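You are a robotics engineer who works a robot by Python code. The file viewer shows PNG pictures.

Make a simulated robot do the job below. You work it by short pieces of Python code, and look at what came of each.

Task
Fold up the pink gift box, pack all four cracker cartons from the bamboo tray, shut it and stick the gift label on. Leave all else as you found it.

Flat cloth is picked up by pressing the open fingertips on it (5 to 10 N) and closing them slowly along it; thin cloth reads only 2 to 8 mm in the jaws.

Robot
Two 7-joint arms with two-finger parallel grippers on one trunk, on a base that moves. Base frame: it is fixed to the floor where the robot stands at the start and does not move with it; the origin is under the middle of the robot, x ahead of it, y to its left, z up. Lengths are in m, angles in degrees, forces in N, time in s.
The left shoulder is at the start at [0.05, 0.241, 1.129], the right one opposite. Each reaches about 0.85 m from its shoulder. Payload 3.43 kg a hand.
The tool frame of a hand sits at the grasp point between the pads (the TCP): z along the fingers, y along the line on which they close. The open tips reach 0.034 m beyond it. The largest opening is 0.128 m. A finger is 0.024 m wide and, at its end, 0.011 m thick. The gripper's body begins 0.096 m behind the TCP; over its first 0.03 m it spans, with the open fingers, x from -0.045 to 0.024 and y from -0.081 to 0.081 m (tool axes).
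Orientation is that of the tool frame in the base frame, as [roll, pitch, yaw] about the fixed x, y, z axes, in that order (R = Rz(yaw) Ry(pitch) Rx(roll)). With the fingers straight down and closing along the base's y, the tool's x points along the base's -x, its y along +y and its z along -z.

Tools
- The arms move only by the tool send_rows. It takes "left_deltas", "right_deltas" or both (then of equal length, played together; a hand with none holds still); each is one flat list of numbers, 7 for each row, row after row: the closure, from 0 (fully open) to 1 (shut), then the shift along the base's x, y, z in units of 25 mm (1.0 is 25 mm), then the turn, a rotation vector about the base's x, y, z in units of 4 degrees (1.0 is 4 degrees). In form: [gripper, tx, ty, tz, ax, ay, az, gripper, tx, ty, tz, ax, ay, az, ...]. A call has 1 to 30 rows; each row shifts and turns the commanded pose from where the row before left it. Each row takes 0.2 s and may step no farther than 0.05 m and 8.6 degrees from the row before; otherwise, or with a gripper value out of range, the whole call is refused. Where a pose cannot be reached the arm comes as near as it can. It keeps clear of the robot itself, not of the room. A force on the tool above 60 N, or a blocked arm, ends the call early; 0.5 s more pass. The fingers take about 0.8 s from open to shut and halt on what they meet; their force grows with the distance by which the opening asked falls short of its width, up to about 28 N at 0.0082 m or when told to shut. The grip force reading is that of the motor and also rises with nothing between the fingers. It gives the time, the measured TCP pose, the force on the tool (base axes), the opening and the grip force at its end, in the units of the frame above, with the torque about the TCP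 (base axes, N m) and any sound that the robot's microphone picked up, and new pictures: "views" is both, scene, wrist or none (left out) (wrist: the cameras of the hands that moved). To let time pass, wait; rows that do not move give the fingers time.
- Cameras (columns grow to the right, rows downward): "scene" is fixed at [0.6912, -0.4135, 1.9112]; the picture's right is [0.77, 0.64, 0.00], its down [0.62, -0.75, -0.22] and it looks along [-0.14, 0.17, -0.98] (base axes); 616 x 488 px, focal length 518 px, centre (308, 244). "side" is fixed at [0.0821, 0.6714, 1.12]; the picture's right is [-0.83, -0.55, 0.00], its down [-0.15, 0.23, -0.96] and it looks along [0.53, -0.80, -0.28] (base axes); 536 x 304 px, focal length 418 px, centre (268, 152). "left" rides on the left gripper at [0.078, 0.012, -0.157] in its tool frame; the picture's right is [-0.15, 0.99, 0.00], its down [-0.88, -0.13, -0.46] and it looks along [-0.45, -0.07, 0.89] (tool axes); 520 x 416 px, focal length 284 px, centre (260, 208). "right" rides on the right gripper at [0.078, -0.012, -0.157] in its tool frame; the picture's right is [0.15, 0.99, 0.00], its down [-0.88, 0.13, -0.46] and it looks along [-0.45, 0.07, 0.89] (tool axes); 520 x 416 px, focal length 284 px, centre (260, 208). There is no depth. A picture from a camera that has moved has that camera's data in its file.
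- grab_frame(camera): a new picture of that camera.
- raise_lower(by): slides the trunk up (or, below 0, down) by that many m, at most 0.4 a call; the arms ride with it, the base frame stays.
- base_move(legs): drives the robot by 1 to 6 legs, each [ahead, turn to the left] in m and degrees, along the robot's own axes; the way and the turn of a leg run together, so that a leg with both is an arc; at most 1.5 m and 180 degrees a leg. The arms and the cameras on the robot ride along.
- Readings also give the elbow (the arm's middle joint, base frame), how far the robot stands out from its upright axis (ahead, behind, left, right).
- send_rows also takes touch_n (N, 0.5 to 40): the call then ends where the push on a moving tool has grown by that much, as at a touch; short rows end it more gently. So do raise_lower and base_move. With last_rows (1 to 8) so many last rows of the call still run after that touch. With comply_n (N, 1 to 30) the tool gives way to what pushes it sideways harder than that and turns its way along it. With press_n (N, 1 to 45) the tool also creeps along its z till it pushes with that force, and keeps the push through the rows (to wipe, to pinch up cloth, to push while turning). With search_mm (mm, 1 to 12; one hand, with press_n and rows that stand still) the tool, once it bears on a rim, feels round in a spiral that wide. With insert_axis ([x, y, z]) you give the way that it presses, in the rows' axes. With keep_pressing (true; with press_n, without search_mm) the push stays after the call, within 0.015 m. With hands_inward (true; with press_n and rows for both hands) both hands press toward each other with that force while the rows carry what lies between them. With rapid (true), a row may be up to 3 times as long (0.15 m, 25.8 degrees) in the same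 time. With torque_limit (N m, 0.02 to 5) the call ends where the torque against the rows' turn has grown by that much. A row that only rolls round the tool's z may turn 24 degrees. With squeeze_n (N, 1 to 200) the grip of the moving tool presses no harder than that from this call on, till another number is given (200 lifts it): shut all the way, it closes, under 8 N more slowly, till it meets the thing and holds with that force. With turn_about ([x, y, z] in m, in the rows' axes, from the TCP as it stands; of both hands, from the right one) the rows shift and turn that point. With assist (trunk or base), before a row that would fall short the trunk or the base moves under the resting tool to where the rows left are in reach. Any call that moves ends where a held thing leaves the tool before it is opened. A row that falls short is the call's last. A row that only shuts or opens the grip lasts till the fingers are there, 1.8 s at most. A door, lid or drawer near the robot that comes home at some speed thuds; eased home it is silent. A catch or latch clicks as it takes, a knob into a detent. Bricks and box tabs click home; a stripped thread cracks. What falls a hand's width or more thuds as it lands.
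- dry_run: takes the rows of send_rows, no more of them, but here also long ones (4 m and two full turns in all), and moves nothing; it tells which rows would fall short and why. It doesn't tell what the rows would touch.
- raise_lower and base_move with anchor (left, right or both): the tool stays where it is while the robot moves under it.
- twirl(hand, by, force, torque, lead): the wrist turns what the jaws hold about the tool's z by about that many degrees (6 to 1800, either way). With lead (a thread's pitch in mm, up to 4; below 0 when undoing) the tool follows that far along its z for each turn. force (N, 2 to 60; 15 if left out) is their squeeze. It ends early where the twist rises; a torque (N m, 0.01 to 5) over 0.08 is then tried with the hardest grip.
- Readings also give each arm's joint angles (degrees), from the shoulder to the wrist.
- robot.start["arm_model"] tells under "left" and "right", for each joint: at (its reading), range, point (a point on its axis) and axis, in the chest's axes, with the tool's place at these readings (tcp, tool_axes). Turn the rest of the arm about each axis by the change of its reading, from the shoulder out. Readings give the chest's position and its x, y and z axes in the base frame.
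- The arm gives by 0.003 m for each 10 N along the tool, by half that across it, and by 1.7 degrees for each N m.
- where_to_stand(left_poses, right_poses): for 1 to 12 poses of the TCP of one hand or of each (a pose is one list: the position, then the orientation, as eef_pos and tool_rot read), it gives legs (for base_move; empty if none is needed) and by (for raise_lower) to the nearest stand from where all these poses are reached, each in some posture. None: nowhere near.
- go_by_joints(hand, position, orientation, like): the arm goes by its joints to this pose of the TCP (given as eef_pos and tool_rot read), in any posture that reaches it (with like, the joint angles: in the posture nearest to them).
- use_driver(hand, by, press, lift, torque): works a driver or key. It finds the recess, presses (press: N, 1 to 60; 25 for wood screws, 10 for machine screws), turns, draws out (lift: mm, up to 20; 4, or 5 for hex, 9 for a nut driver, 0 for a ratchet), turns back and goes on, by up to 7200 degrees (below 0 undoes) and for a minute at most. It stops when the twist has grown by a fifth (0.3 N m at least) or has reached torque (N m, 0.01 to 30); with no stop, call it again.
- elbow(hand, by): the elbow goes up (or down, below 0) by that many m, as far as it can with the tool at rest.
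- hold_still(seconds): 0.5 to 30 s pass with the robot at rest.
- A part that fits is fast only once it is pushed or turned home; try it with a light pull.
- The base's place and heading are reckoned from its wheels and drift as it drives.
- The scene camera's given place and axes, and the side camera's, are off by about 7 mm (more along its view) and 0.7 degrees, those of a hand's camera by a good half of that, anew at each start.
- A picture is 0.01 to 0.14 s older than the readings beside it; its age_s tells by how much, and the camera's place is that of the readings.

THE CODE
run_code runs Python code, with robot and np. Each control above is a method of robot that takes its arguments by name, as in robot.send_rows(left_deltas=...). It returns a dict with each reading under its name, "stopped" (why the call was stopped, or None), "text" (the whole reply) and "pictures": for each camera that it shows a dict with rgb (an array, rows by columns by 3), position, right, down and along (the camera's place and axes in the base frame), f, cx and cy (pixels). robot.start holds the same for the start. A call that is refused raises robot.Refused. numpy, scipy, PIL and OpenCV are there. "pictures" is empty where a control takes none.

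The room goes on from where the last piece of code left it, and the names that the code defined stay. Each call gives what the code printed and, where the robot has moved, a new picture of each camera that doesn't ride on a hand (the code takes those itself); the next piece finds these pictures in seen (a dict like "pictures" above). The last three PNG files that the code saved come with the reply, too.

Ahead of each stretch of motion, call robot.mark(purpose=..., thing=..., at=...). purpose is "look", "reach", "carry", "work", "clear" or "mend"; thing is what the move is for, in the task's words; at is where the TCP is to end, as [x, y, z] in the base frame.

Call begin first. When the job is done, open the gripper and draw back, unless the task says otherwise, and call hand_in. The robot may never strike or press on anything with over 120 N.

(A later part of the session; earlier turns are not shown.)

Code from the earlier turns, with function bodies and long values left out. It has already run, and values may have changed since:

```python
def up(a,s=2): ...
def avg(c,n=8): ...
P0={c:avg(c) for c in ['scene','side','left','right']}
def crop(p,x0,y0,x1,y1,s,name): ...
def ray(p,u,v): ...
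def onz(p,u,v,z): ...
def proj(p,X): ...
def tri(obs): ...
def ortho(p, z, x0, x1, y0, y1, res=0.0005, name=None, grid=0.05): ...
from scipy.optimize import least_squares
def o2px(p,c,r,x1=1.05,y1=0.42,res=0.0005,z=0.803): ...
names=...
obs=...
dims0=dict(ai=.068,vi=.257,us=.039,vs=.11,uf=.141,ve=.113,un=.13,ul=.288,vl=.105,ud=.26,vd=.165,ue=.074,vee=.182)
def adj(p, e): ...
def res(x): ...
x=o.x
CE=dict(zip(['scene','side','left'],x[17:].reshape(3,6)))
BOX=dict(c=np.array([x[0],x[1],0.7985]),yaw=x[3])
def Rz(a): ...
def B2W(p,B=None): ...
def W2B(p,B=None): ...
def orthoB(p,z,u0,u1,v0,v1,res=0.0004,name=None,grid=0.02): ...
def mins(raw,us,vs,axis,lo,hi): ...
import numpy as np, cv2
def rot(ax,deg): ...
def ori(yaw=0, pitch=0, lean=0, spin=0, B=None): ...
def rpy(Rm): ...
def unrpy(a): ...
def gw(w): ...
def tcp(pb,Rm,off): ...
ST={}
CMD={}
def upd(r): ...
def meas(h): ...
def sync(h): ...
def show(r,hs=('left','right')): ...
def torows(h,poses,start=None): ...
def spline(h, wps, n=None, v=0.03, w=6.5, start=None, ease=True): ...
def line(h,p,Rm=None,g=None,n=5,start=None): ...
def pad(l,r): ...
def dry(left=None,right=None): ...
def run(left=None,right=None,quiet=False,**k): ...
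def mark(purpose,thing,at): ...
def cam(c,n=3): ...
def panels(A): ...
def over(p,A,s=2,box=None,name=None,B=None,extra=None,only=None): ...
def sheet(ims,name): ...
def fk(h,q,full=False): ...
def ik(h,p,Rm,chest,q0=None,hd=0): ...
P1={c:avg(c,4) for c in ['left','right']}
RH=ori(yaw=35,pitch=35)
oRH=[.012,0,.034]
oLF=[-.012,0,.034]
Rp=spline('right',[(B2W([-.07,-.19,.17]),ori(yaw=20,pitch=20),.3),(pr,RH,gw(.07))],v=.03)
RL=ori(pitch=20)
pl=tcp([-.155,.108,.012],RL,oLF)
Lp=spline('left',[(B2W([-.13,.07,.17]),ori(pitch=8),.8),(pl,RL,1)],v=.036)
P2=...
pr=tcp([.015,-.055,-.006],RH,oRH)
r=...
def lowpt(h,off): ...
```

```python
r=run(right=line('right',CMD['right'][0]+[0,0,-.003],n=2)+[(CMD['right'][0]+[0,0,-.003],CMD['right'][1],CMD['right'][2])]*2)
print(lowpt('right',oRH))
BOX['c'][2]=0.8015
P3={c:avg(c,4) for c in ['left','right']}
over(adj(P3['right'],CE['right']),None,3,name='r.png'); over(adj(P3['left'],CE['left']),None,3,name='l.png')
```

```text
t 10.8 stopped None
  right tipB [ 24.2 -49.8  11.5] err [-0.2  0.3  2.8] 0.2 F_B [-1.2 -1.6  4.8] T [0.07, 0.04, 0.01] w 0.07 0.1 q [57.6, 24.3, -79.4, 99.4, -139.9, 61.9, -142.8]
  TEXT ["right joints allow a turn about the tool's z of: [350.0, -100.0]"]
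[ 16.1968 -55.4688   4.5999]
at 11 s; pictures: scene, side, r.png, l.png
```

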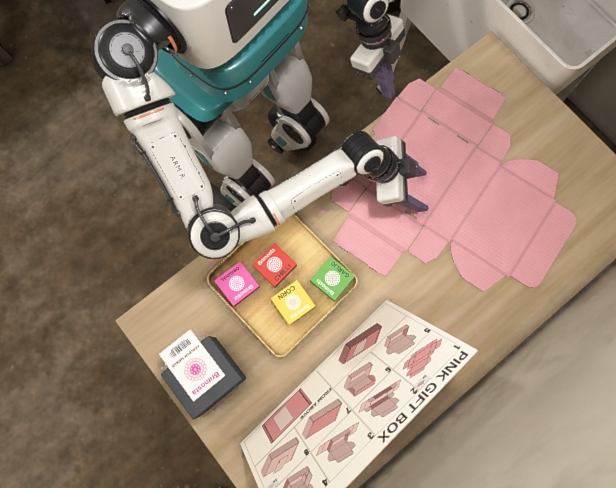

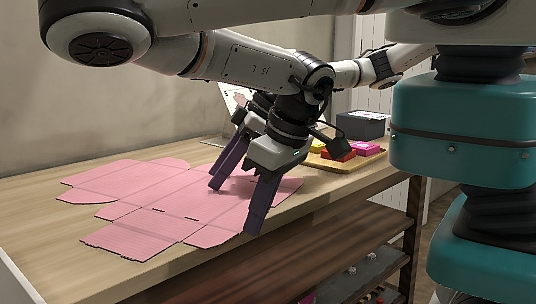

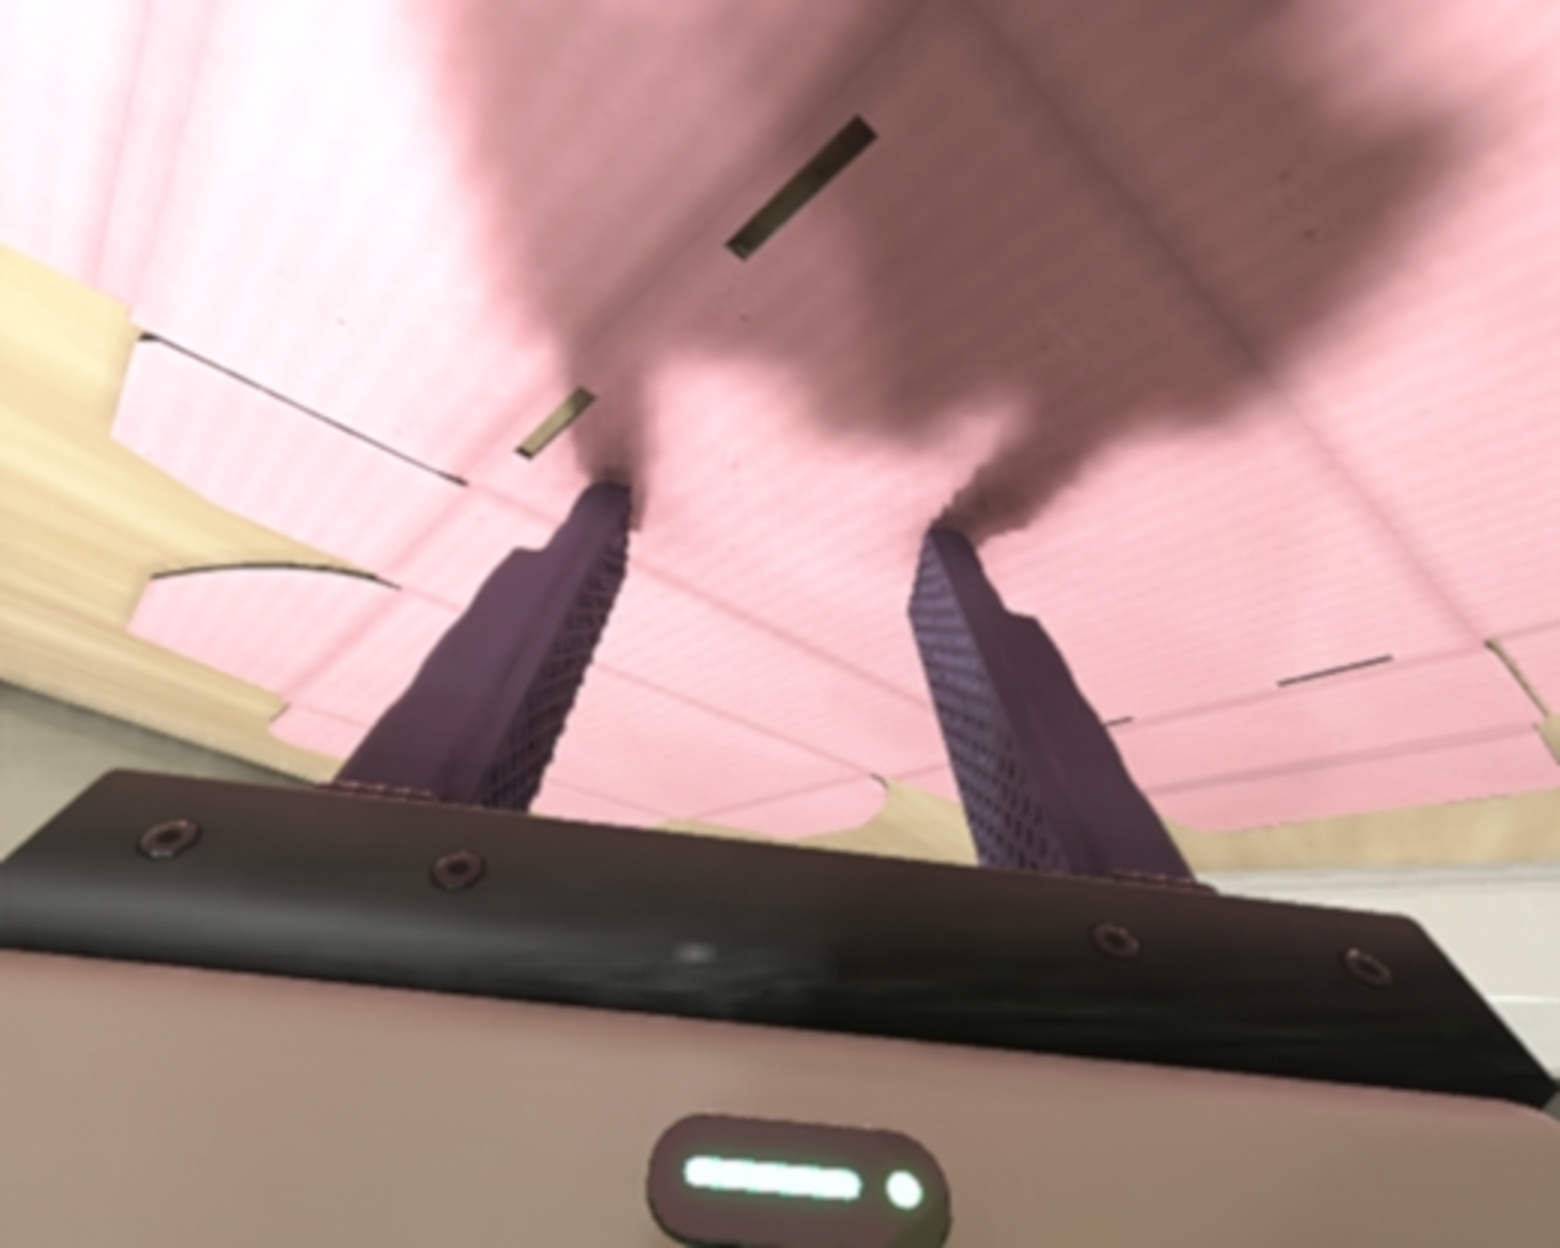

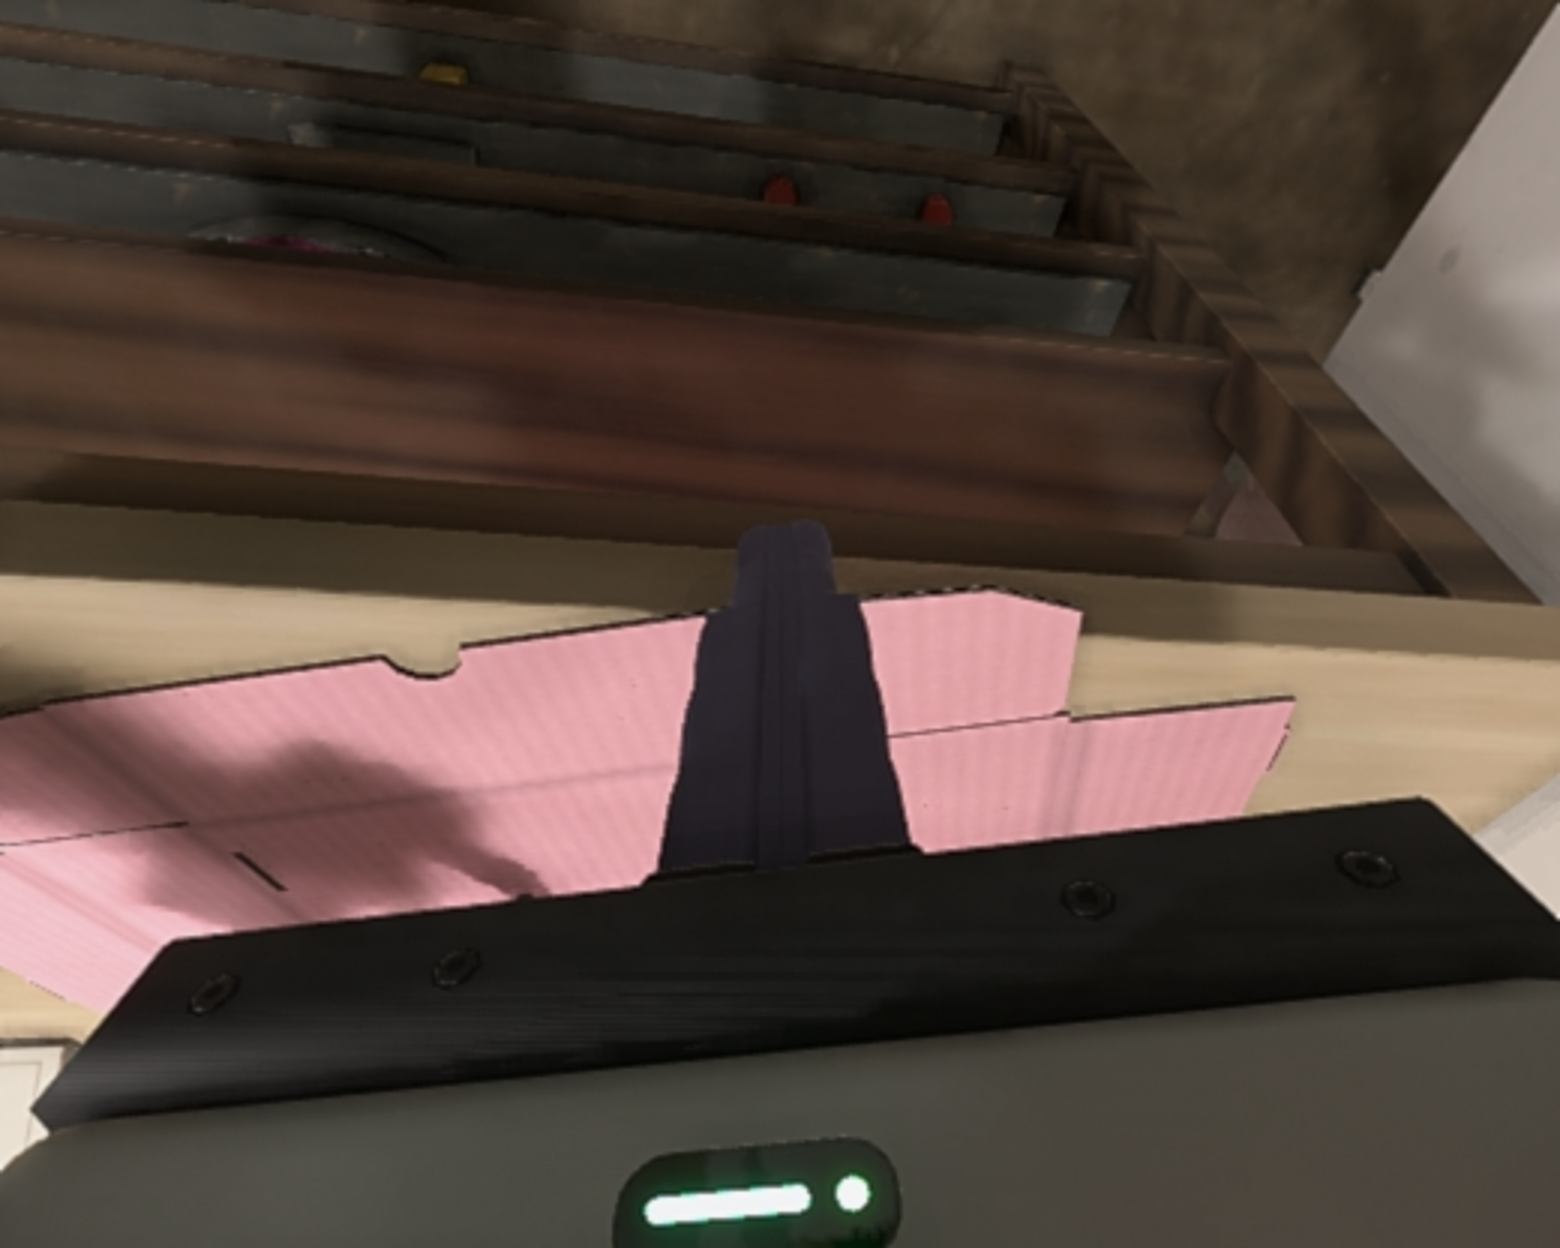

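```python
dd={k:float(v)*1000 for k,v in zip(dims0,x[4:17])}
OBS=[]
for c_,k,uv in obs: OBS.append((c_,P0[c_],[eval(t,{},dd) for t in names[k]],uv,c_=='left'))
for uvp,px in [((-39.4,-109.3),(801,188)),((39.4,-109.3),(555,424)),((76.8,-112.5),(467,484)),((260,-164),(127,630)),((125,-183),(111,434)),((77.5,-183),(139,342)),((-39.4,109.3),(1336,671)),((-76.8,112.5),(1487,643)),((143,104.5),(872,775)),((143,-104.5),(400,587))]:
    OBS.append(('right',P3['right'],uvp,np.array(px)/3,False))
for uvp,px in [((-142.5,-11),(385,657)),((-142.5,11),(460,648)),((-131.5,0),(432,679)),((-125,183),(1081,614)),((-68.3,257),(1294,700)),((-76.8,-112.5),(187,823)),((-39.4,-109.3),(260,871))]:
    OBS.append(('left',P3['left'],uvp,np.array(px)/3,False))
def toolpt(pos,rp,off): return np.array(pos)+unrpy(rp)@np.array(off)
s0=robot.start
FO=[('right',P3['right'],toolpt(ST['right_eef_pos'],ST['right_tool_rot'],[.012,-.035,.034]),np.array([631,487])/3),
('right',P3['right'],toolpt(ST['right_eef_pos'],ST['right_tool_rot'],[.012,.035,.034]),np.array([931,528])/3),
('left',P3['left'],toolpt(ST['left_eef_pos'],ST['left_tool_rot'],[.012,0,.034]),np.array([783,522])/3),
('left',P0['left'],toolpt(s0['left_eef_pos'],s0['left_tool_rot'],[.012,-.0642,.034]),np.array([349,376])/2),
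('left',P0['left'],toolpt(s0['left_eef_pos'],s0['left_tool_rot'],[.012,.0642,.034]),np.array([701,324])/2),
('right',P0['right'],toolpt(s0['right_eef_pos'],s0['right_tool_rot'],[.012,-.064,.034]),np.array([338,315])/2),
('right',P0['right'],toolpt(s0['right_eef_pos'],s0['right_tool_rot'],[.012,.064,.034]),np.array([695,364])/2)]
CN=['scene','side','left','right']
def res2(y):
    B=dict(c=y[:3],yaw=y[3]); sc=y[4]; B0=dict(c=y[:3]+[y[5],y[6],y[7]],yaw=y[3]+y[8]); E=dict(zip(CN,y[9:].reshape(4,6))); r=[]
    for c_,p,uvp,px,old in OBS: r+=list((proj(adj(p,E[c_]),B2W([uvp[0]*sc/1000,uvp[1]*sc/1000,.0015],B0 if old else B))-px)/(.4 if c_ in CN[:2] or old else .8))
    for c_,p,X,px in FO: r+=list((proj(adj(p,E[c_]),X)-px)/1.2)
    for c_,k in zip(CN,[1,1,.55,.55]): r+=list(E[c_][:3]/np.radians(.45*k))+list(E[c_][3:]/(np.array([.004,.004,.006])*k))
    r+=[(y[2]-.8017)/.0006,(sc-1)/.01,y[5]/.002,y[6]/.002,y[7]/.001,y[8]/.003]
    return np.array(r)
o=least_squares(res2,np.r_[BOX['c'],BOX['yaw'],1,np.zeros(28)],loss='soft_l1'); y=o.x; sd=np.sqrt(np.diag(np.linalg.inv(o.jac.T@o.jac)))
print(y[:9],np.degrees(y[3]),sd[:5]); print(y[9:].reshape(4,6)); print(o.fun[-24-6-14-34:-30].round(1))
for c_,p,X,px in FO: print(c_,(proj(p,X)-px).round(1))
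```

```text
[ 0.6104  0.0758  0.8003  0.0844  0.9963  0.0009 -0.0004  0.0003  0.0008] 4.837516304068093 [0.0009 0.0008 0.0009 0.0029 0.0031]
[[-0.0048 -0.0051 -0.0043 -0.0006 -0.0033  0.0068]
 [ 0.0006  0.0036 -0.0025  0.0037  0.0009 -0.0031]
 [ 0.0021 -0.0005 -0.0017 -0.0036 -0.0034 -0.0051]
 [ 0.0029 -0.0031 -0.0016  0.0019  0.0005 -0.0033]]
[-0.3  1.5  0.1  0.2  1.5  1.4 -1.  -0.4 -0.9 -0.  -0.4 -6.1 -1.   0.
  1.8 -1.7 -0.1 -0.1  2.2  0.4 -2.   1.2 -1.4  0.7  1.5  0.3  0.2 -1.
  0.4  1.1  0.5 -0.9  0.4 -0.3  1.8  0.8 -1.4  0.8  1.7  0.8 -1.  -2.5
 -1.5 -1.2  0.7 -1.7 -0.1 -1.1]
right [3.  0.1]
right [0.8 0.2]
left [-3.1 -5.3]
left [-8.5 -8.8]
left [-4.8 -8.3]
right [ 0.9 -3. ]
right [ 2.9 -2.1]
at 11 s; pictures: none, as the robot has not moved
```

```python
MNT={'left':dict(position=np.array([.078,.012,-.157]),right=np.array([-.1460,.9893,0]),down=np.array([-.8810,-.1300,-.4549]),along=np.array([-.4500,-.0664,.8905]),f=283.6,cx=260,cy=208),
'right':dict(position=np.array([.078,-.012,-.157]),right=np.array([.1460,.9893,0]),down=np.array([-.8810,.1300,-.4549]),along=np.array([-.4500,.0664,.8905]),f=283.6,cx=260,cy=208)}
def toolfromcam(h,p):
    M=np.stack([p['right'],p['down'],p['along']],1); m=MNT[h]; Rm=M@np.stack([m['right'],m['down'],m['along']],1).T
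    return p['position']-Rm@m['position'],Rm
for h in('left','right'):
    p,Rm=toolfromcam(h,P3[h]); print(h,p,rpy(Rm),ST[h+'_eef_pos'],ST[h+'_tool_rot'],CMD[h][0]); p,Rm=toolfromcam(h,P0[h]); print('  P0',p,rpy(Rm),s0[h+'_eef_pos']); print('  P2',toolfromcam(h,P2[h])[0])
FO=[('right',MNT['right'],[.012,-.035,.034],np.array([631,487])/3),('right',MNT['right'],[.012,.035,.034],np.array([931,528])/3),
('left',MNT['left'],[.012,0,.034],np.array([783,522])/3),('left',MNT['left'],[.012,-.0642,.034],np.array([349,376])/2),('left',MNT['left'],[.012,.0642,.034],np.array([701,324])/2),
('right',MNT['right'],[.012,-.064,.034],np.array([338,315])/2),('right',MNT['right'],[.012,.064,.034],np.array([695,364])/2)]
for c_,p,X,px in FO: print(c_,(proj(p,X)-px).round(1))
over(adj(P3['right'],y[9:].reshape(4,6)[3]),{},3,name='r.png',B=dict(c=y[:3],yaw=y[3]))
```

```text
left [0.4314 0.1671 0.8391] [-179.9844   20.1266 -175.2684] [0.4316, 0.1679, 0.8381] [-180.0, 20.1, -175.2] [0.4316 0.169  0.8383]
  P0 [ 0.4405 -0.0355  1.0758] [-179.994    -0.0145 -179.9443] [0.4383, -0.0373, 1.0752]
  P2 [0.4318 0.1671 0.8392]
right [0.631  0.0163 0.8379] [-179.9373   35.3335 -140.0345] [0.6312, 0.0162, 0.8378] [-179.9, 35.2, -140.1] [0.6314 0.0159 0.835 ]
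  P0 [ 0.2961 -0.3267  0.9849] [-179.9632    0.0208  179.9817] [0.2944, -0.3278, 0.9858]
  P2 [0.6315 0.0183 0.847 ]
right [3.3 0.3]
right [1.2 0.4]
left [-4.2 -4.4]
left [-5.5 -6.1]
left [-2.  -5.3]
right [ 2.8 -0.8]
right [ 3.3 -0.1]
at 11 s; pictures: r.png
```

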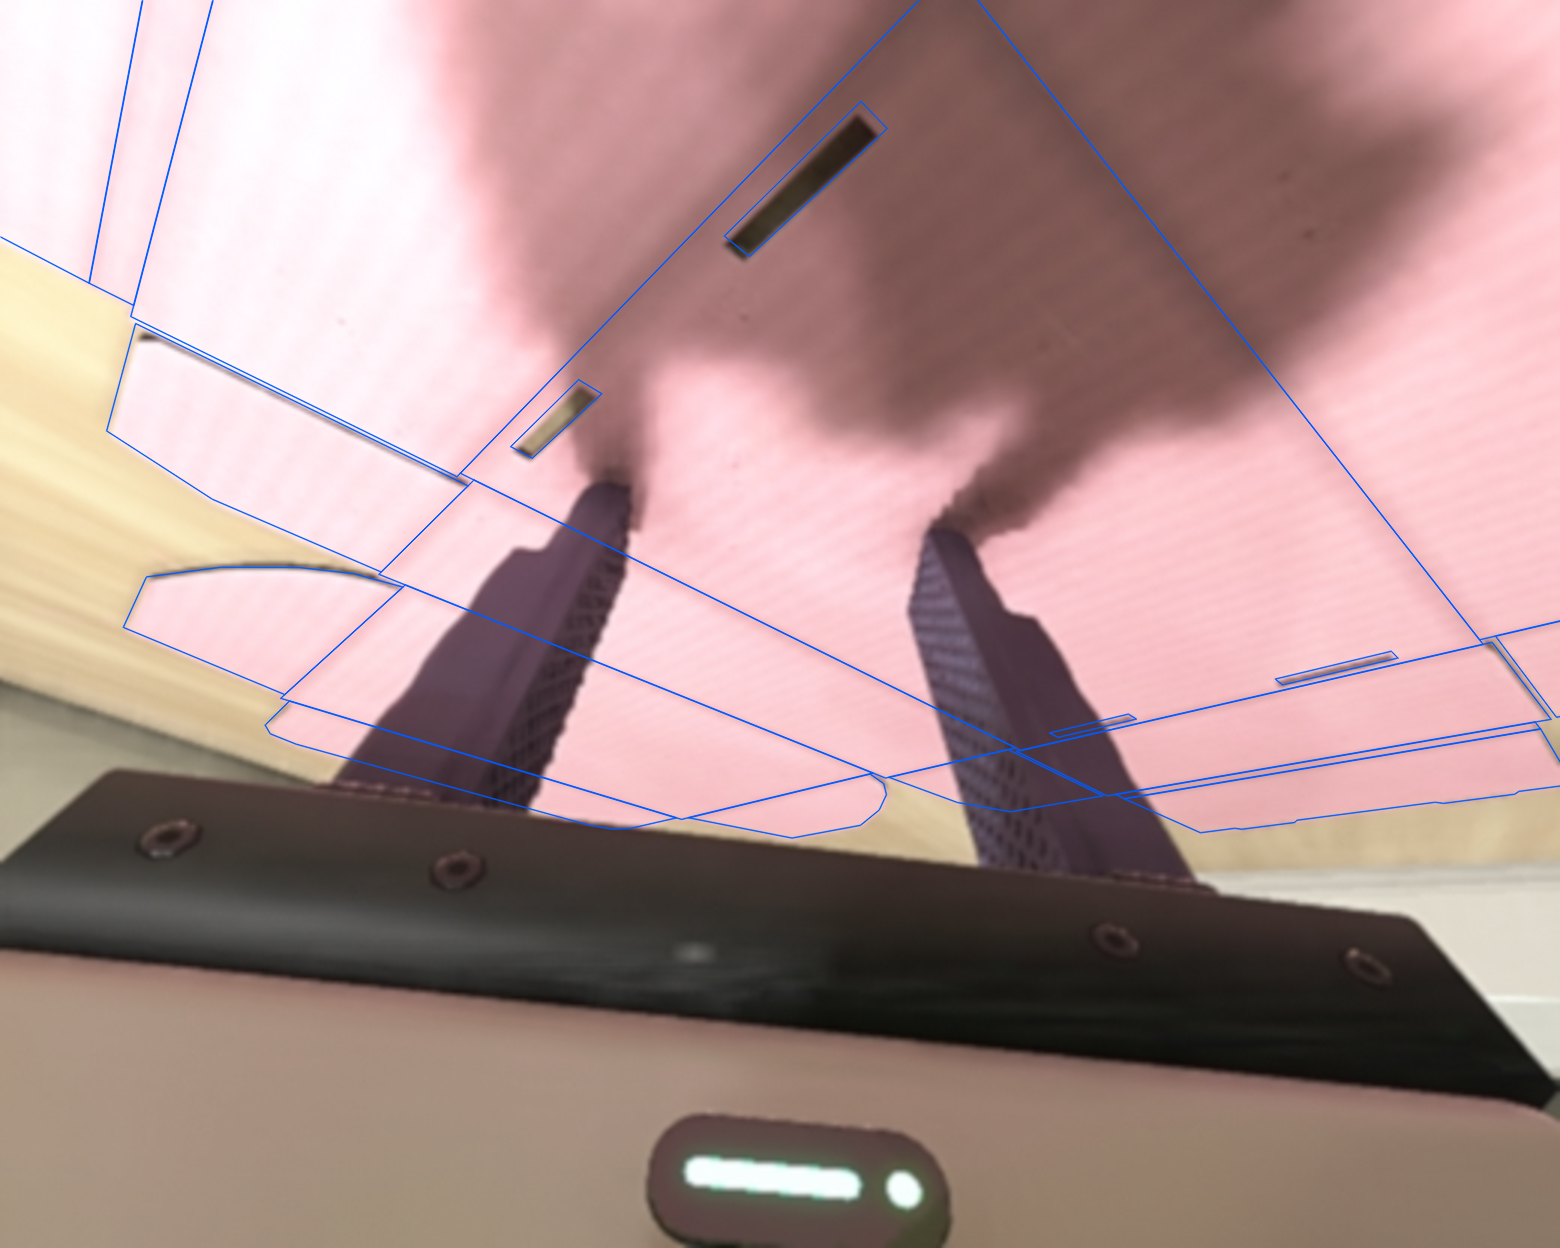

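```python
OBS2=[o_ for o_ in OBS]
def res3(y,det=False):
    B=dict(c=y[:3],yaw=y[3]); sc=y[4]; B0=dict(c=y[:3]+[y[5],y[6],y[7]],yaw=y[3]+y[8]); E=dict(zip(CN,y[9:33].reshape(4,6))); r=[]
    nz={'left':y[33:36],'right':y[36:39]}; tx,tz=y[39:41]
    for c_,p,uvp,px,old in OBS2:
        q=adj(p,E[c_]); old=old or c_ in CN[:2]
        if not old: q['position']=q['position']+nz[c_]
        e=(proj(q,B2W([uvp[0]*sc/1000,uvp[1]*sc/1000,.0015],B0 if old else B))-px)
        if det and not old: print(c_,uvp,e.round(1))
        r+=list(e/(.4 if old else 1.))
    for c_,p,X,px in FO:
        e=proj(adj(p,E[c_]),np.array(X)+[tx,0,tz])-px; r+=list(e/1.)
        if det: print('tip',c_,e.round(1))
    for c_,k in zip(CN,[1,1,.55,.55]): r+=list(E[c_][:3]/np.radians(.45*k))+list(E[c_][3:]/(np.array([.004,.004,.006])*k))
    r+=[(y[2]-.8017)/.0008,(sc-1)/.01,y[5]/.003,y[6]/.002,y[7]/.001,y[8]/.003,tx/.001,tz/.001]+list(y[33:39]/.0008)
    return np.array(r)
o=least_squares(res3,np.r_[BOX['c'],BOX['yaw'],1,np.zeros(36)],loss='soft_l1'); y=o.x; sd=np.sqrt(np.diag(np.linalg.inv(o.jac.T@o.jac)))
print(y[:9],np.degrees(y[3]),sd[:5]); print(y[9:33].reshape(4,6),y[33:]); _=res3(y,True)
```

```text
[ 0.6117  0.0771  0.8011  0.0841  0.9948  0.0016 -0.0012  0.0002  0.0001] 4.818131036043267 [0.0012 0.0009 0.0009 0.0031 0.0032]
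[[-0.0052 -0.0038 -0.0041  0.0005 -0.0027  0.0078]
 [ 0.0007  0.0035 -0.0022  0.0011 -0.0001 -0.0008]
 [ 0.0013 -0.0007 -0.0005 -0.0024 -0.0019 -0.0041]
 [ 0.0018 -0.0028 -0.0011  0.0024  0.0014 -0.0013]] [-0.      0.0002  0.0001  0.0001 -0.0004  0.0006 -0.0007 -0.0006]
right (-39.4, -109.3) [-0.2  1.4]
right (39.4, -109.3) [0.  0.2]
right (76.8, -112.5) [1.1 1.2]
right (260, -164) [-0.9 -0.3]
right (125, -183) [-0.9  0.1]
right (77.5, -183) [-0.5 -4.8]
right (-39.4, 109.3) [-1.  -0.1]
right (-76.8, 112.5) [ 1.3 -1.4]
right (143, 104.5) [-0.1 -0.2]
right (143, -104.5) [1.7 0.4]
left (-142.5, -11) [-1.6  0.8]
left (-142.5, 11) [-1.1  0.4]
left (-131.5, 0) [1.2 0.1]
left (-125, 183) [ 0.2 -1.1]
left (-68.3, 257) [0.4 0.5]
left (-76.8, -112.5) [ 0.5 -0.8]
left (-39.4, -109.3) [ 0.4 -0.3]
tip right [1.  0.3]
tip right [-1.7  0.4]
tip left [-0.5  0.6]
tip left [-0.3 -1.4]
tip left [0.1 0.1]
tip right [ 0.7 -0.8]
tip right [ 0.3 -0.1]
at 11 s; pictures: none, as the robot has not moved
```

```python
BOX=dict(c=np.array([y[0],y[1],0.8015]),yaw=y[3]); CE=dict(zip(CN,y[9:33].reshape(4,6)))
RL=CMD['left'][1]
def fw(th,r,v=.106): t=np.radians(th); return [-.0737-r*np.cos(t),v,.001+r*np.sin(t)]
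Lp=spline('left',[(tcp([-.150,.107,-.008],RL,oLF),RL,1),(tcp([-.144,.107,-.015],RL,oLF),RL,1),(tcp([-.138,.107,-.014],RL,oLF),RL,1)],v=.008)
pe=CMD['right'][0]+[0,0,-.0025]
mark('reach','front wall of the pink gift box',Lp[-1][0])
r=run(Lp,line('right',pe,n=3))
arc=[(tcp(p,RL,oLF),RL,1) for p in [[-.138,.107,-.009],[-.138,.107,-.004],fw(2,.064),fw(8,.064),fw(15,.064),fw(23,.064),fw(32,.0635),fw(41,.063),fw(50,.062),fw(60,.061),fw(70,.060),fw(80,.058),fw(89,.057),fw(97,.056),fw(103,.056),fw(105,.056),fw(105,.056),fw(105,.056)]]
mark('work','front wall of the pink gift box',arc[-1][0])
r=run(arc); show(r,['right'])
over(cam('left'),{'f':105},2,name='l.png'); over(cam('side'),{'f':105},5,(40,100,340,290),name='s.png')
```

```text
t 13.0 stopped None
  left tipB [-148.9  105.8  -18.7] err [ 0.5 -1.2 -0.6] 0.1 F_B [-2.5  0.4  0.2] T [0.0, 0.02, 0.01] w 0.0002 19.8 q [78.9, 44.3, -117.6, 137.8, -142.3, 79.5, -70.4]
  right tipB [ 30.7 -51.    8.5] err [-0.1  0.4  5.2] 0.5 F_B [-1.6 -2.3  8.4] T [0.08, 0.04, -0.1] w 0.07 0.0 q [57.5, 24.4, -79.4, 99.4, -140.1, 61.7, -142.7]
  TEXT ["left joints allow a turn about the tool's z of: [120.0, -290.0]", "right joints allow a turn about the tool's z of: [350.0, -100.0]"]
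t 16.9 stopped None
  left tipB [-70.  104.7  50.8] err [ 0.6 -1.3 -0.2] 0.1 F_B [-0.1  0.9 -0.2] T [0.03, 0.01, 0.0] w 0.0002 19.7 q [91.5, 46.9, -109.0, 130.4, -121.7, 76.4, -85.6]
  TEXT ["left joints allow a turn about the tool's z of: [100.0, -290.0]"]
t 16.9 stopped None
  right tipB [ 31.3 -49.2   8.8] err [0.3 2.2 5.4] 0.7 F_B [ 0.9 -0.2  8.1] T [0.1, -0.02, -0.12] w 0.07 0.1 q [57.7, 24.3, -79.3, 99.6, -140.2, 61.8, -142.5]
  TEXT ["left joints allow a turn about the tool's z of: [100.0, -290.0]"]
at 17 s; pictures: scene, side, l.png, s.png
```

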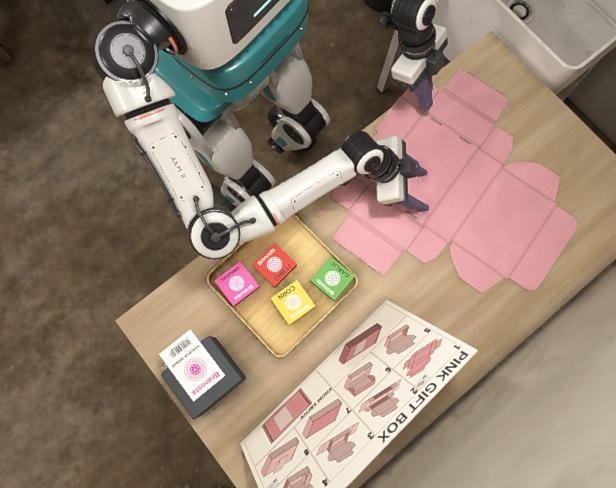

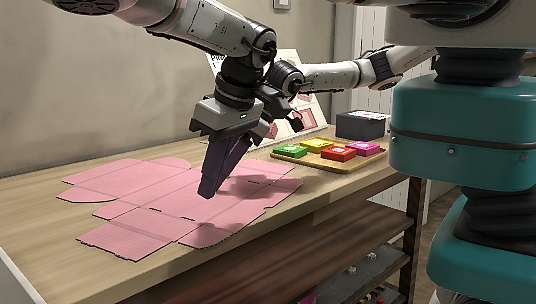

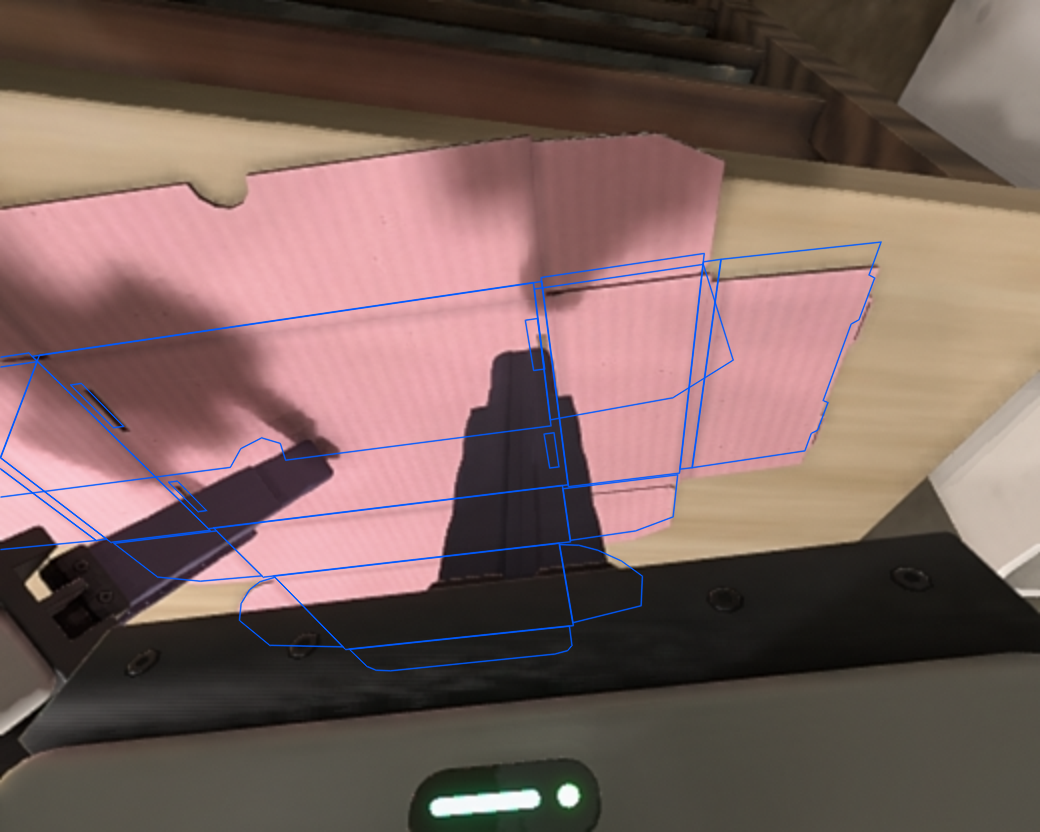

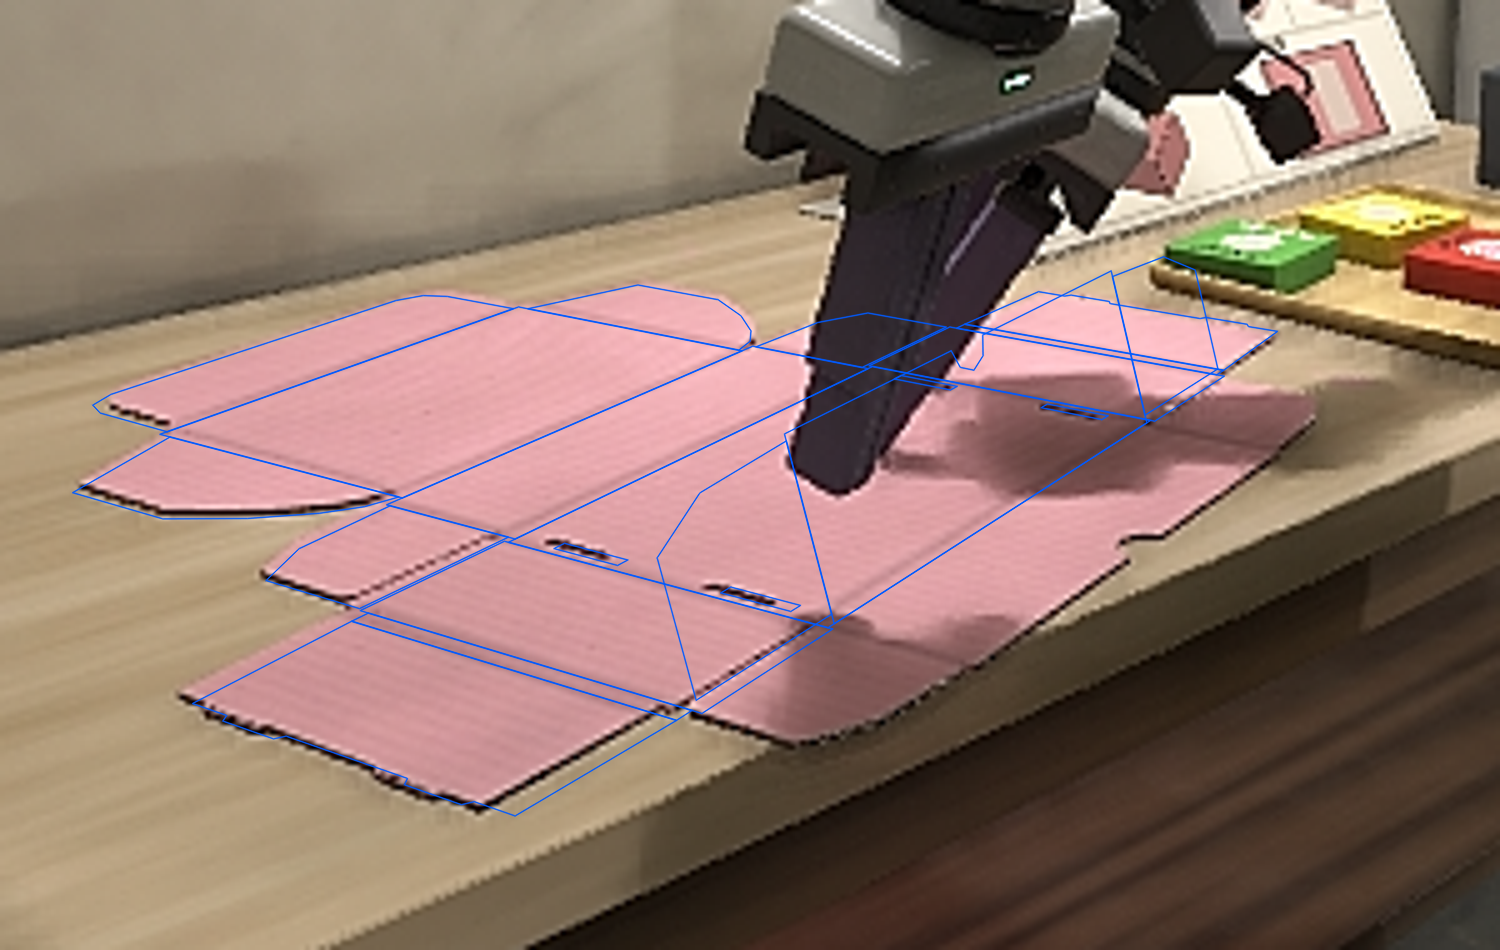

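```python
lib2=r'''
from scipy.ndimage import map_coordinates
def pinkness(p):
    a=p['rgb'].astype(float); return (a[...,2]-a[...,1])/(a.sum(2)/3+20)
def samp(im,uv): return map_coordinates(im,[uv[...,1]-.5,uv[...,0]-.5],order=1,cval=np.nan)
def flat_edges(keys):
    E={'t':[((349.5,-78),(349.5,78),(1,0)),((290,101),(330,100),(0,1)),((290,-101),(330,-100),(0,-1))],
       'f':[((-142.5,-108),(-142.5,-16),(-1,0)),((-142.5,16),(-142.5,55),(-1,0))]}
    for n,s in(('L',1),('R',-1)):
        E['d'+n]=[((210,s*164),(257,s*164),(0,s)),((262,s*158),(277,s*113),(.948,s*.318))]
        E['eb'+n]=[((82,s*183),(122,s*183),(0,s))]; E['ef'+n]=[((-82,s*183),(-105,s*183),(0,s))]
        E['i'+n]=[((-22,s*257),(22,s*257),(0,s)),((56,s*257),(66,s*257),(0,s)),((-56,s*257),(-66,s*257),(0,s)),((71.8,s*196),(69.2,s*253),(1,0)),((-71.8,s*196),(-69.2,s*253),(-1,0))]
        E['o'+n]=[((76,s*125),(76,s*180),(1,0)),((-76,s*125),(-76,s*180),(-1,0))]
    P=[];N=[]
    for k in keys:
        for a,b,n in E[k]:
            a,b=np.array(a,float),np.array(b,float)
            for t in np.linspace(0,1,max(2,int(np.linalg.norm(b-a)/4))): P.append(np.r_[(a+(b-a)*t)*.997,1.]/1000); N.append(np.r_[n,0.])
    return np.array(P),np.array(N)
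def fitflat(p,keys,B,rng=(.014,.006,.005)):
    P,N=flat_edges(keys); pk=pinkness(p); br=p['rgb'].astype(float).mean(2); B=dict(c=B['c'].copy(),yaw=B['yaw'])
    for R_ in rng:
        t=np.linspace(-R_-.003,R_+.003,61); W=B2W(P[:,None]+N[:,None]*t[None,:,None],B); uv=proj(p,W); pr=samp(pk,uv); bb=samp(br,uv)
        ins,out=pr[:,:6].mean(1),pr[:,-6:].mean(1); ok=(ins>-.01)&(out<-.07)&(bb[:,:6].min(1)>90)&(bb[:,-6:].min(1)>70)
        d=t[0]+np.clip((pr-out[:,None])/(ins-out)[:,None],0,1).mean(1)*(t[-1]-t[0])
        A=np.c_[N[:,:2],P[:,0]*N[:,1]-P[:,1]*N[:,0]][ok]; d=d[ok]
        if ok.sum()<8: print('few'); return B
        o=least_squares(lambda z:np.r_[(A@z-d)/.0005,z*[20,20,3]],np.zeros(3),loss='cauchy')
        B=dict(c=B2W([o.x[0],o.x[1],0],B),yaw=B['yaw']+o.x[2])
    print('fit n',ok.sum(),'med res mm',round(np.median(abs(A@o.x-d))*1000,2),B['c'],round(np.degrees(B['yaw']),2)); return B
'''
exec(lib2)
ALL=['t','f','dL','dR','ebL','ebR','efL','efR','iL','iR']
BOX0=dict(BOX)
B0s=fitflat(adj(P0['scene'],CE['scene']),ALL,BOX); 
B1s=fitflat(cam('scene'),ALL,BOX)
a=cam('left'); B1l=fitflat(a,ALL,B1s); b=cam('right'); B1r=fitflat(b,ALL,B1s)
B0l=fitflat(adj(P3['left'],CE['left']),ALL,BOX)
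print(BOX)
over(a,{},2,name='l.png',B=B1l)
```

```text
fit n 243 med res mm 0.36 [0.6134 0.0763 0.8015] 4.85
fit n 219 med res mm 0.31 [0.6159 0.0784 0.8015] 3.27
fit n 82 med res mm 0.21 [0.6169 0.0803 0.8015] 3.37
fit n 71 med res mm 0.5 [0.6122 0.0762 0.8015] 3.86
fit n 61 med res mm 0.14 [0.6115 0.0773 0.8015] 4.95
{'c': array([0.6117, 0.0771, 0.8015]), 'yaw': np.float64(0.08409225037148059)}
at 17 s; pictures: l.png
```

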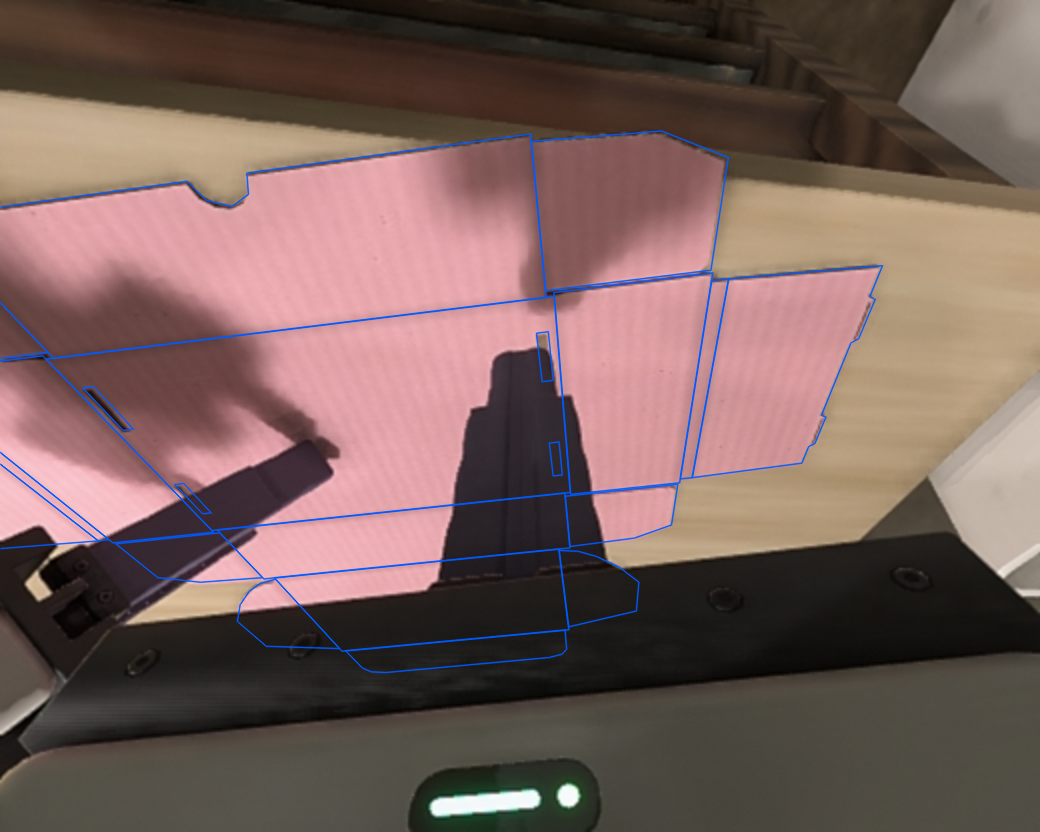

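```python
lib3=r'''
def edgepts(p,keys,B,R_=.005):
    P,N=flat_edges(keys); pk=pinkness(p); br=p['rgb'].astype(float).mean(2)
    t=np.linspace(-R_-.003,R_+.003,61); W=B2W(P[:,None]+N[:,None]*t[None,:,None],B); uv=proj(p,W); pr=samp(pk,uv); bb=samp(br,uv)
    ins,out=pr[:,:6].mean(1),pr[:,-6:].mean(1); ok=(ins>-.01)&(out<-.07)&(bb[:,:6].min(1)>90)&(bb[:,-6:].min(1)>70)
    d=t[0]+np.clip((pr-out[:,None])/(ins-out)[:,None],0,1).mean(1)*(t[-1]-t[0])
    ok&=abs(d)<.004
    return P[ok],N[ok],proj(p,B2W(P+N*d[:,None],B))[ok]
def backB(p,uv,B,z):
    d=p['along']+np.outer((uv[:,0]-p['cx'])/p['f'],p['right'])+np.outer((uv[:,1]-p['cy'])/p['f'],p['down'])
    return W2B(p['position']+d*((B['c'][2]+z-p['position'][2])/d[:,2])[:,None],B)
'''
exec(lib3)
P4={c:avg(c,4) for c in CN}
VW=[('scene',P0['scene'],0),('left',P0['left'],2),('left',P1['left'],0),('left',P3['left'],0),('right',P2['right'],0),('right',P3['right'],0),('left',P4['left'],1),('right',P4['right'],1),('scene',P4['scene'],1)]
Bg=[BOX0,dict(c=np.array([.6142,.0792,.8015]),yaw=np.radians(3.3)),BOX0]
ED=[]
for c_,p,k in VW:
    q=adj(p,CE[c_]); B=fitflat(q,ALL,Bg[k]); ED.append(edgepts(q,ALL,B))
def res4(y,det=False,tipw=1):
    z=y[0]; sc=y[1]; Bs=[dict(c=np.r_[y[2+3*i:4+3*i],z],yaw=y[4+3*i]) for i in range(3)]; E=dict(zip(['scene','left','right'],y[11:29].reshape(3,6))); tx,tz,gro=y[29:32]; nz=y[32:].reshape(-1,3); r=[]
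    for (c_,p,k),(P,N,uv),n in zip(VW,ED,nz):
        q=adj(p,E[c_]); q['position']=q['position']+(n if c_!='scene' else 0)
        X=backB(q,uv,Bs[k],.0012); e=((X-P*sc)*N).sum(1)-gro
        dist=np.linalg.norm(B2W(P,Bs[k])-q['position'],axis=1); gr=dist/(q['position'][2]-z)
        r+=list(e/(dist*gr/q['f'])/.8)
        if det: print(c_,k,len(e),'rms mm',np.round(np.median(abs(e))*1000,2),'noise',(n*1000).round(1))
    for c_,p,X,px in FO:
        e=proj(adj(p,E[c_]),np.array(X)+[tx,0,tz])-px; r+=list(e*tipw)
        if det: print('tip',c_,e.round(1))
    for c_,k in zip(E,[1,.55,.55]): r+=list(E[c_][:3]/np.radians(.45*k))+list(E[c_][3:]/(np.array([.004,.004,.006])*k))
    r+=[(z-.8017)/.0015,(sc-1)/.01,tx/.002,tz/.002,gro/.0005]+list((y[8:11]-y[2:5])/[.003,.002,.003])+list(nz.ravel()/.0007)
    return np.array(r)
for tipw in(1,0):
    y0=np.r_[.8015,1,[a for B in Bg for a in(B['c'][0],B['c'][1],B['yaw'])],CE['scene'],CE['left'],CE['right'],0,0,0,np.zeros(3*len(VW))]
    o=least_squares(res4,y0,loss='soft_l1',kwargs=dict(tipw=tipw),x_scale=.001); y4=o.x; sd=np.sqrt(np.diag(np.linalg.inv(o.jac.T@o.jac)))
    print('tipw',tipw,y4[:11],sd[:5]); print(y4[11:29].reshape(3,6),y4[29:32]); _=res4(y4,True)
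    if tipw: Y4=y4
```

```text
fit n 243 med res mm 0.36 [0.6134 0.0763 0.8015] 4.85
fit n 134 med res mm 0.13 [0.6131 0.0764 0.8015] 4.79
fit n 167 med res mm 0.24 [0.6128 0.0752 0.8015] 4.88
fit n 61 med res mm 0.14 [0.6115 0.0773 0.8015] 4.95
fit n 88 med res mm 0.44 [0.6149 0.0804 0.8015] 4.72
fit n 77 med res mm 0.33 [0.6115 0.0775 0.8015] 5.05
fit n 82 med res mm 0.19 [0.6169 0.0803 0.8015] 3.36
fit n 73 med res mm 0.49 [0.6122 0.0761 0.8015] 3.86
<string>:25: RuntimeWarning: divide by zero encountered in divide
<string>:25: RuntimeWarning: invalid value encountered in divide
fit n 217 med res mm 0.29 [0.6159 0.0784 0.8015] 3.27
<string>:6: RuntimeWarning: divide by zero encountered in divide
<string>:6: RuntimeWarning: invalid value encountered in divide
tipw 1 [0.8015 1.0036 0.6107 0.0775 0.0841 0.6136 0.0794 0.0582 0.6111 0.0774
 0.0818] [0.0011 0.0028 0.0013 0.0008 0.0024]
[[-0.0081 -0.0058 -0.0038  0.0006 -0.0082  0.0027]
 [ 0.0056  0.0002  0.0009 -0.0027 -0.0018 -0.0058]
 [ 0.0008 -0.0028 -0.0001  0.0023  0.0005 -0.003 ]] [ 0.0006 -0.0018 -0.0003]
scene 0 243 rms mm 0.21 noise [ 0.  0. -0.]
left 2 134 rms mm 0.16 noise [-0.   0.   0.2]
left 0 167 rms mm 0.18 noise [ 0.3  1.2 -0.1]
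left 0 61 rms mm 0.16 noise [0.3 0.2 0.4]
right 0 82 rms mm 0.2 noise [-0.3 -0.7 -0.6]
right 0 75 rms mm 0.32 noise [0.5 0.1 0.1]
left 1 82 rms mm 0.18 noise [-1.2 -0.3 -0.7]
right 1 59 rms mm 0.3 noise [ 0.  -0.3  0.6]
scene 1 217 rms mm 0.23 noise [0. 0. 0.]
tip right [1.2 0.4]
tip right [-1.4  0.4]
tip left [-0.6  0.8]
tip left [-0.3 -1.1]
tip left [-0.3  0.2]
tip right [ 0.9 -0.6]
tip right [ 0.5 -0.1]
tipw 0 [0.8014 1.0051 0.6125 0.0781 0.0831 0.6154 0.0801 0.057  0.613  0.0784
 0.081 ] [0.0012 0.003  0.0018 0.002  0.0026]
[[-0.0081 -0.0051 -0.0027  0.001  -0.0075  0.0011]
 [ 0.0053 -0.0006  0.0016 -0.0012 -0.0007 -0.0056]
 [-0.0005 -0.0022  0.0003  0.0003  0.0006 -0.0017]] [-0.      0.     -0.0003]
scene 0 243 rms mm 0.21 noise [-0.  0.  0.]
left 2 134 rms mm 0.16 noise [-0.  -0.   0.4]
left 0 167 rms mm 0.18 noise [0.3 0.7 0.2]
left 0 61 rms mm 0.17 noise [ 0.4 -0.1  0. ]
right 0 82 rms mm 0.18 noise [-0.4 -0.3 -0.6]
right 0 75 rms mm 0.29 noise [0.4 0.5 0.1]
left 1 82 rms mm 0.21 noise [-0.8 -0.7 -1.1]
right 1 59 rms mm 0.37 noise [-0.  -0.1  0.6]
scene 1 217 rms mm 0.24 noise [0. 0. 0.]
tip right [ 3.9 -0.3]
tip right [ 1.  -0.4]
tip left [-2.3 -0.9]
tip left [-1.3 -2.8]
tip left [-2.7 -1.5]
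tip right [ 3.7 -1.3]
tip right [ 2.8 -0.9]
at 17 s; pictures: none, as the robot has not moved
```

```python
CE.update(dict(zip(['scene','left','right'],Y4[11:29].reshape(3,6))))
BOX=dict(c=np.r_[Y4[5:7],.8015],yaw=Y4[7])
W1=.045; RL=ori(pitch=10,spin=-90); oP=[0,-W1/2,.034]
print(RL[:,1])
Lp=spline('left',[(tcp([-.151,.108,.02],RL,oP),RL,gw(W1)),(tcp([-.148,.108,-.004],RL,oP),RL,gw(W1))],v=.02,w=7)
test=Lp+[(tcp(p,RL,oP),RL,gw(W1)) for p in [fw(20,.068),fw(60,.062),fw(90,.058),fw(125,.056)]]
r=dry(test)
if 'short' not in r['text']:
    mark('mend','front wall of the pink gift box',Lp[-1][0])
    r=run(Lp+[Lp[-1]]*2,line('right',CMD['right'][0]+[0,0,-.008],n=6))
    print(lowpt('left',oP))
    a=cam('left'); B=fitflat(a,ALL,BOX); over(a,{},2,name='l.png')
```

```text
[0.9831 0.0573 0.1736]
DRY left hand would fall short: row 21, 22, 23 (row 21: joint 3, 7 at its end (1 is at the shoulder); short by 0.024 m and 1.0 degrees; another posture of the arm reaches the last pose; with assist the robot looks for a place from which the rows are in reach)
at 17 s; pictures: scene, side
```

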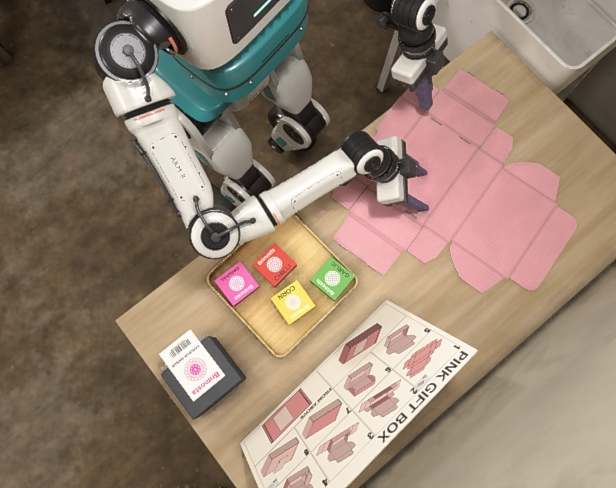

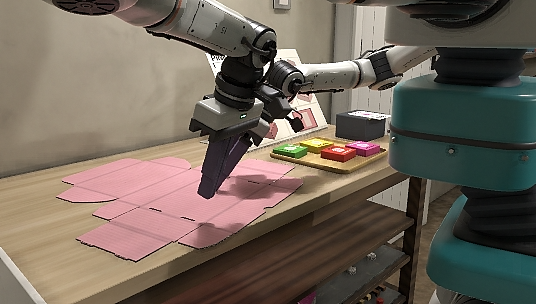

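```python
RL=ori(pitch=10,spin=90); oP=[0,W1/2,.034]
Lp=spline('left',[(tcp([-.151,.108,.02],RL,oP),RL,gw(W1)),(tcp([-.148,.108,-.004],RL,oP),RL,gw(W1))],v=.02,w=7)
test=Lp+[(tcp(p,RL,oP),RL,gw(W1)) for p in [fw(20,.068),fw(60,.062),fw(90,.058),fw(125,.056)]]
r=dry(test)
if 'short' not in r['text']:
    mark('mend','front wall of the pink gift box',Lp[-1][0])
    r=run(Lp+[Lp[-1]]*2,line('right',CMD['right'][0]+[0,0,-.008],n=6))
    print(lowpt('left',oP))
    a=cam('left'); B=fitflat(a,ALL,BOX); over(a,{},2,name='l.png')
```

```text
DRY every row is in reach
t 21.4 stopped None
  left tipB [-126.2  107.6   -0.5] err [-0.4 -0.4 -0.4] 0.2 F_B [ 0.3 -0.2  0.2] T [-0.01, 0.0, 0.03] w 0.0447 0.1 q [74.1, 49.9, -98.5, 129.2, -121.5, 80.1, -3.2]
  right tipB [ 30.4 -50.6   8.7] err [ 0.1  2.  13.1] 1.2 F_B [-1.6 -3.3 19.7] T [0.13, -0.01, -0.08] w 0.07 0.2 q [57.4, 24.5, -79.3, 99.7, -140.8, 61.2, -142.3]
  TEXT ["left joints allow a turn about the tool's z of: [190.0, -210.0]", "right joints allow a turn about the tool's z of: [350.0, -100.0]"]
[-148.3305  107.6123   -4.4471]
fit n 33 med res mm 0.23 [0.6153 0.0797 0.8015] 3.48
at 21 s; pictures: scene, side, l.png
```

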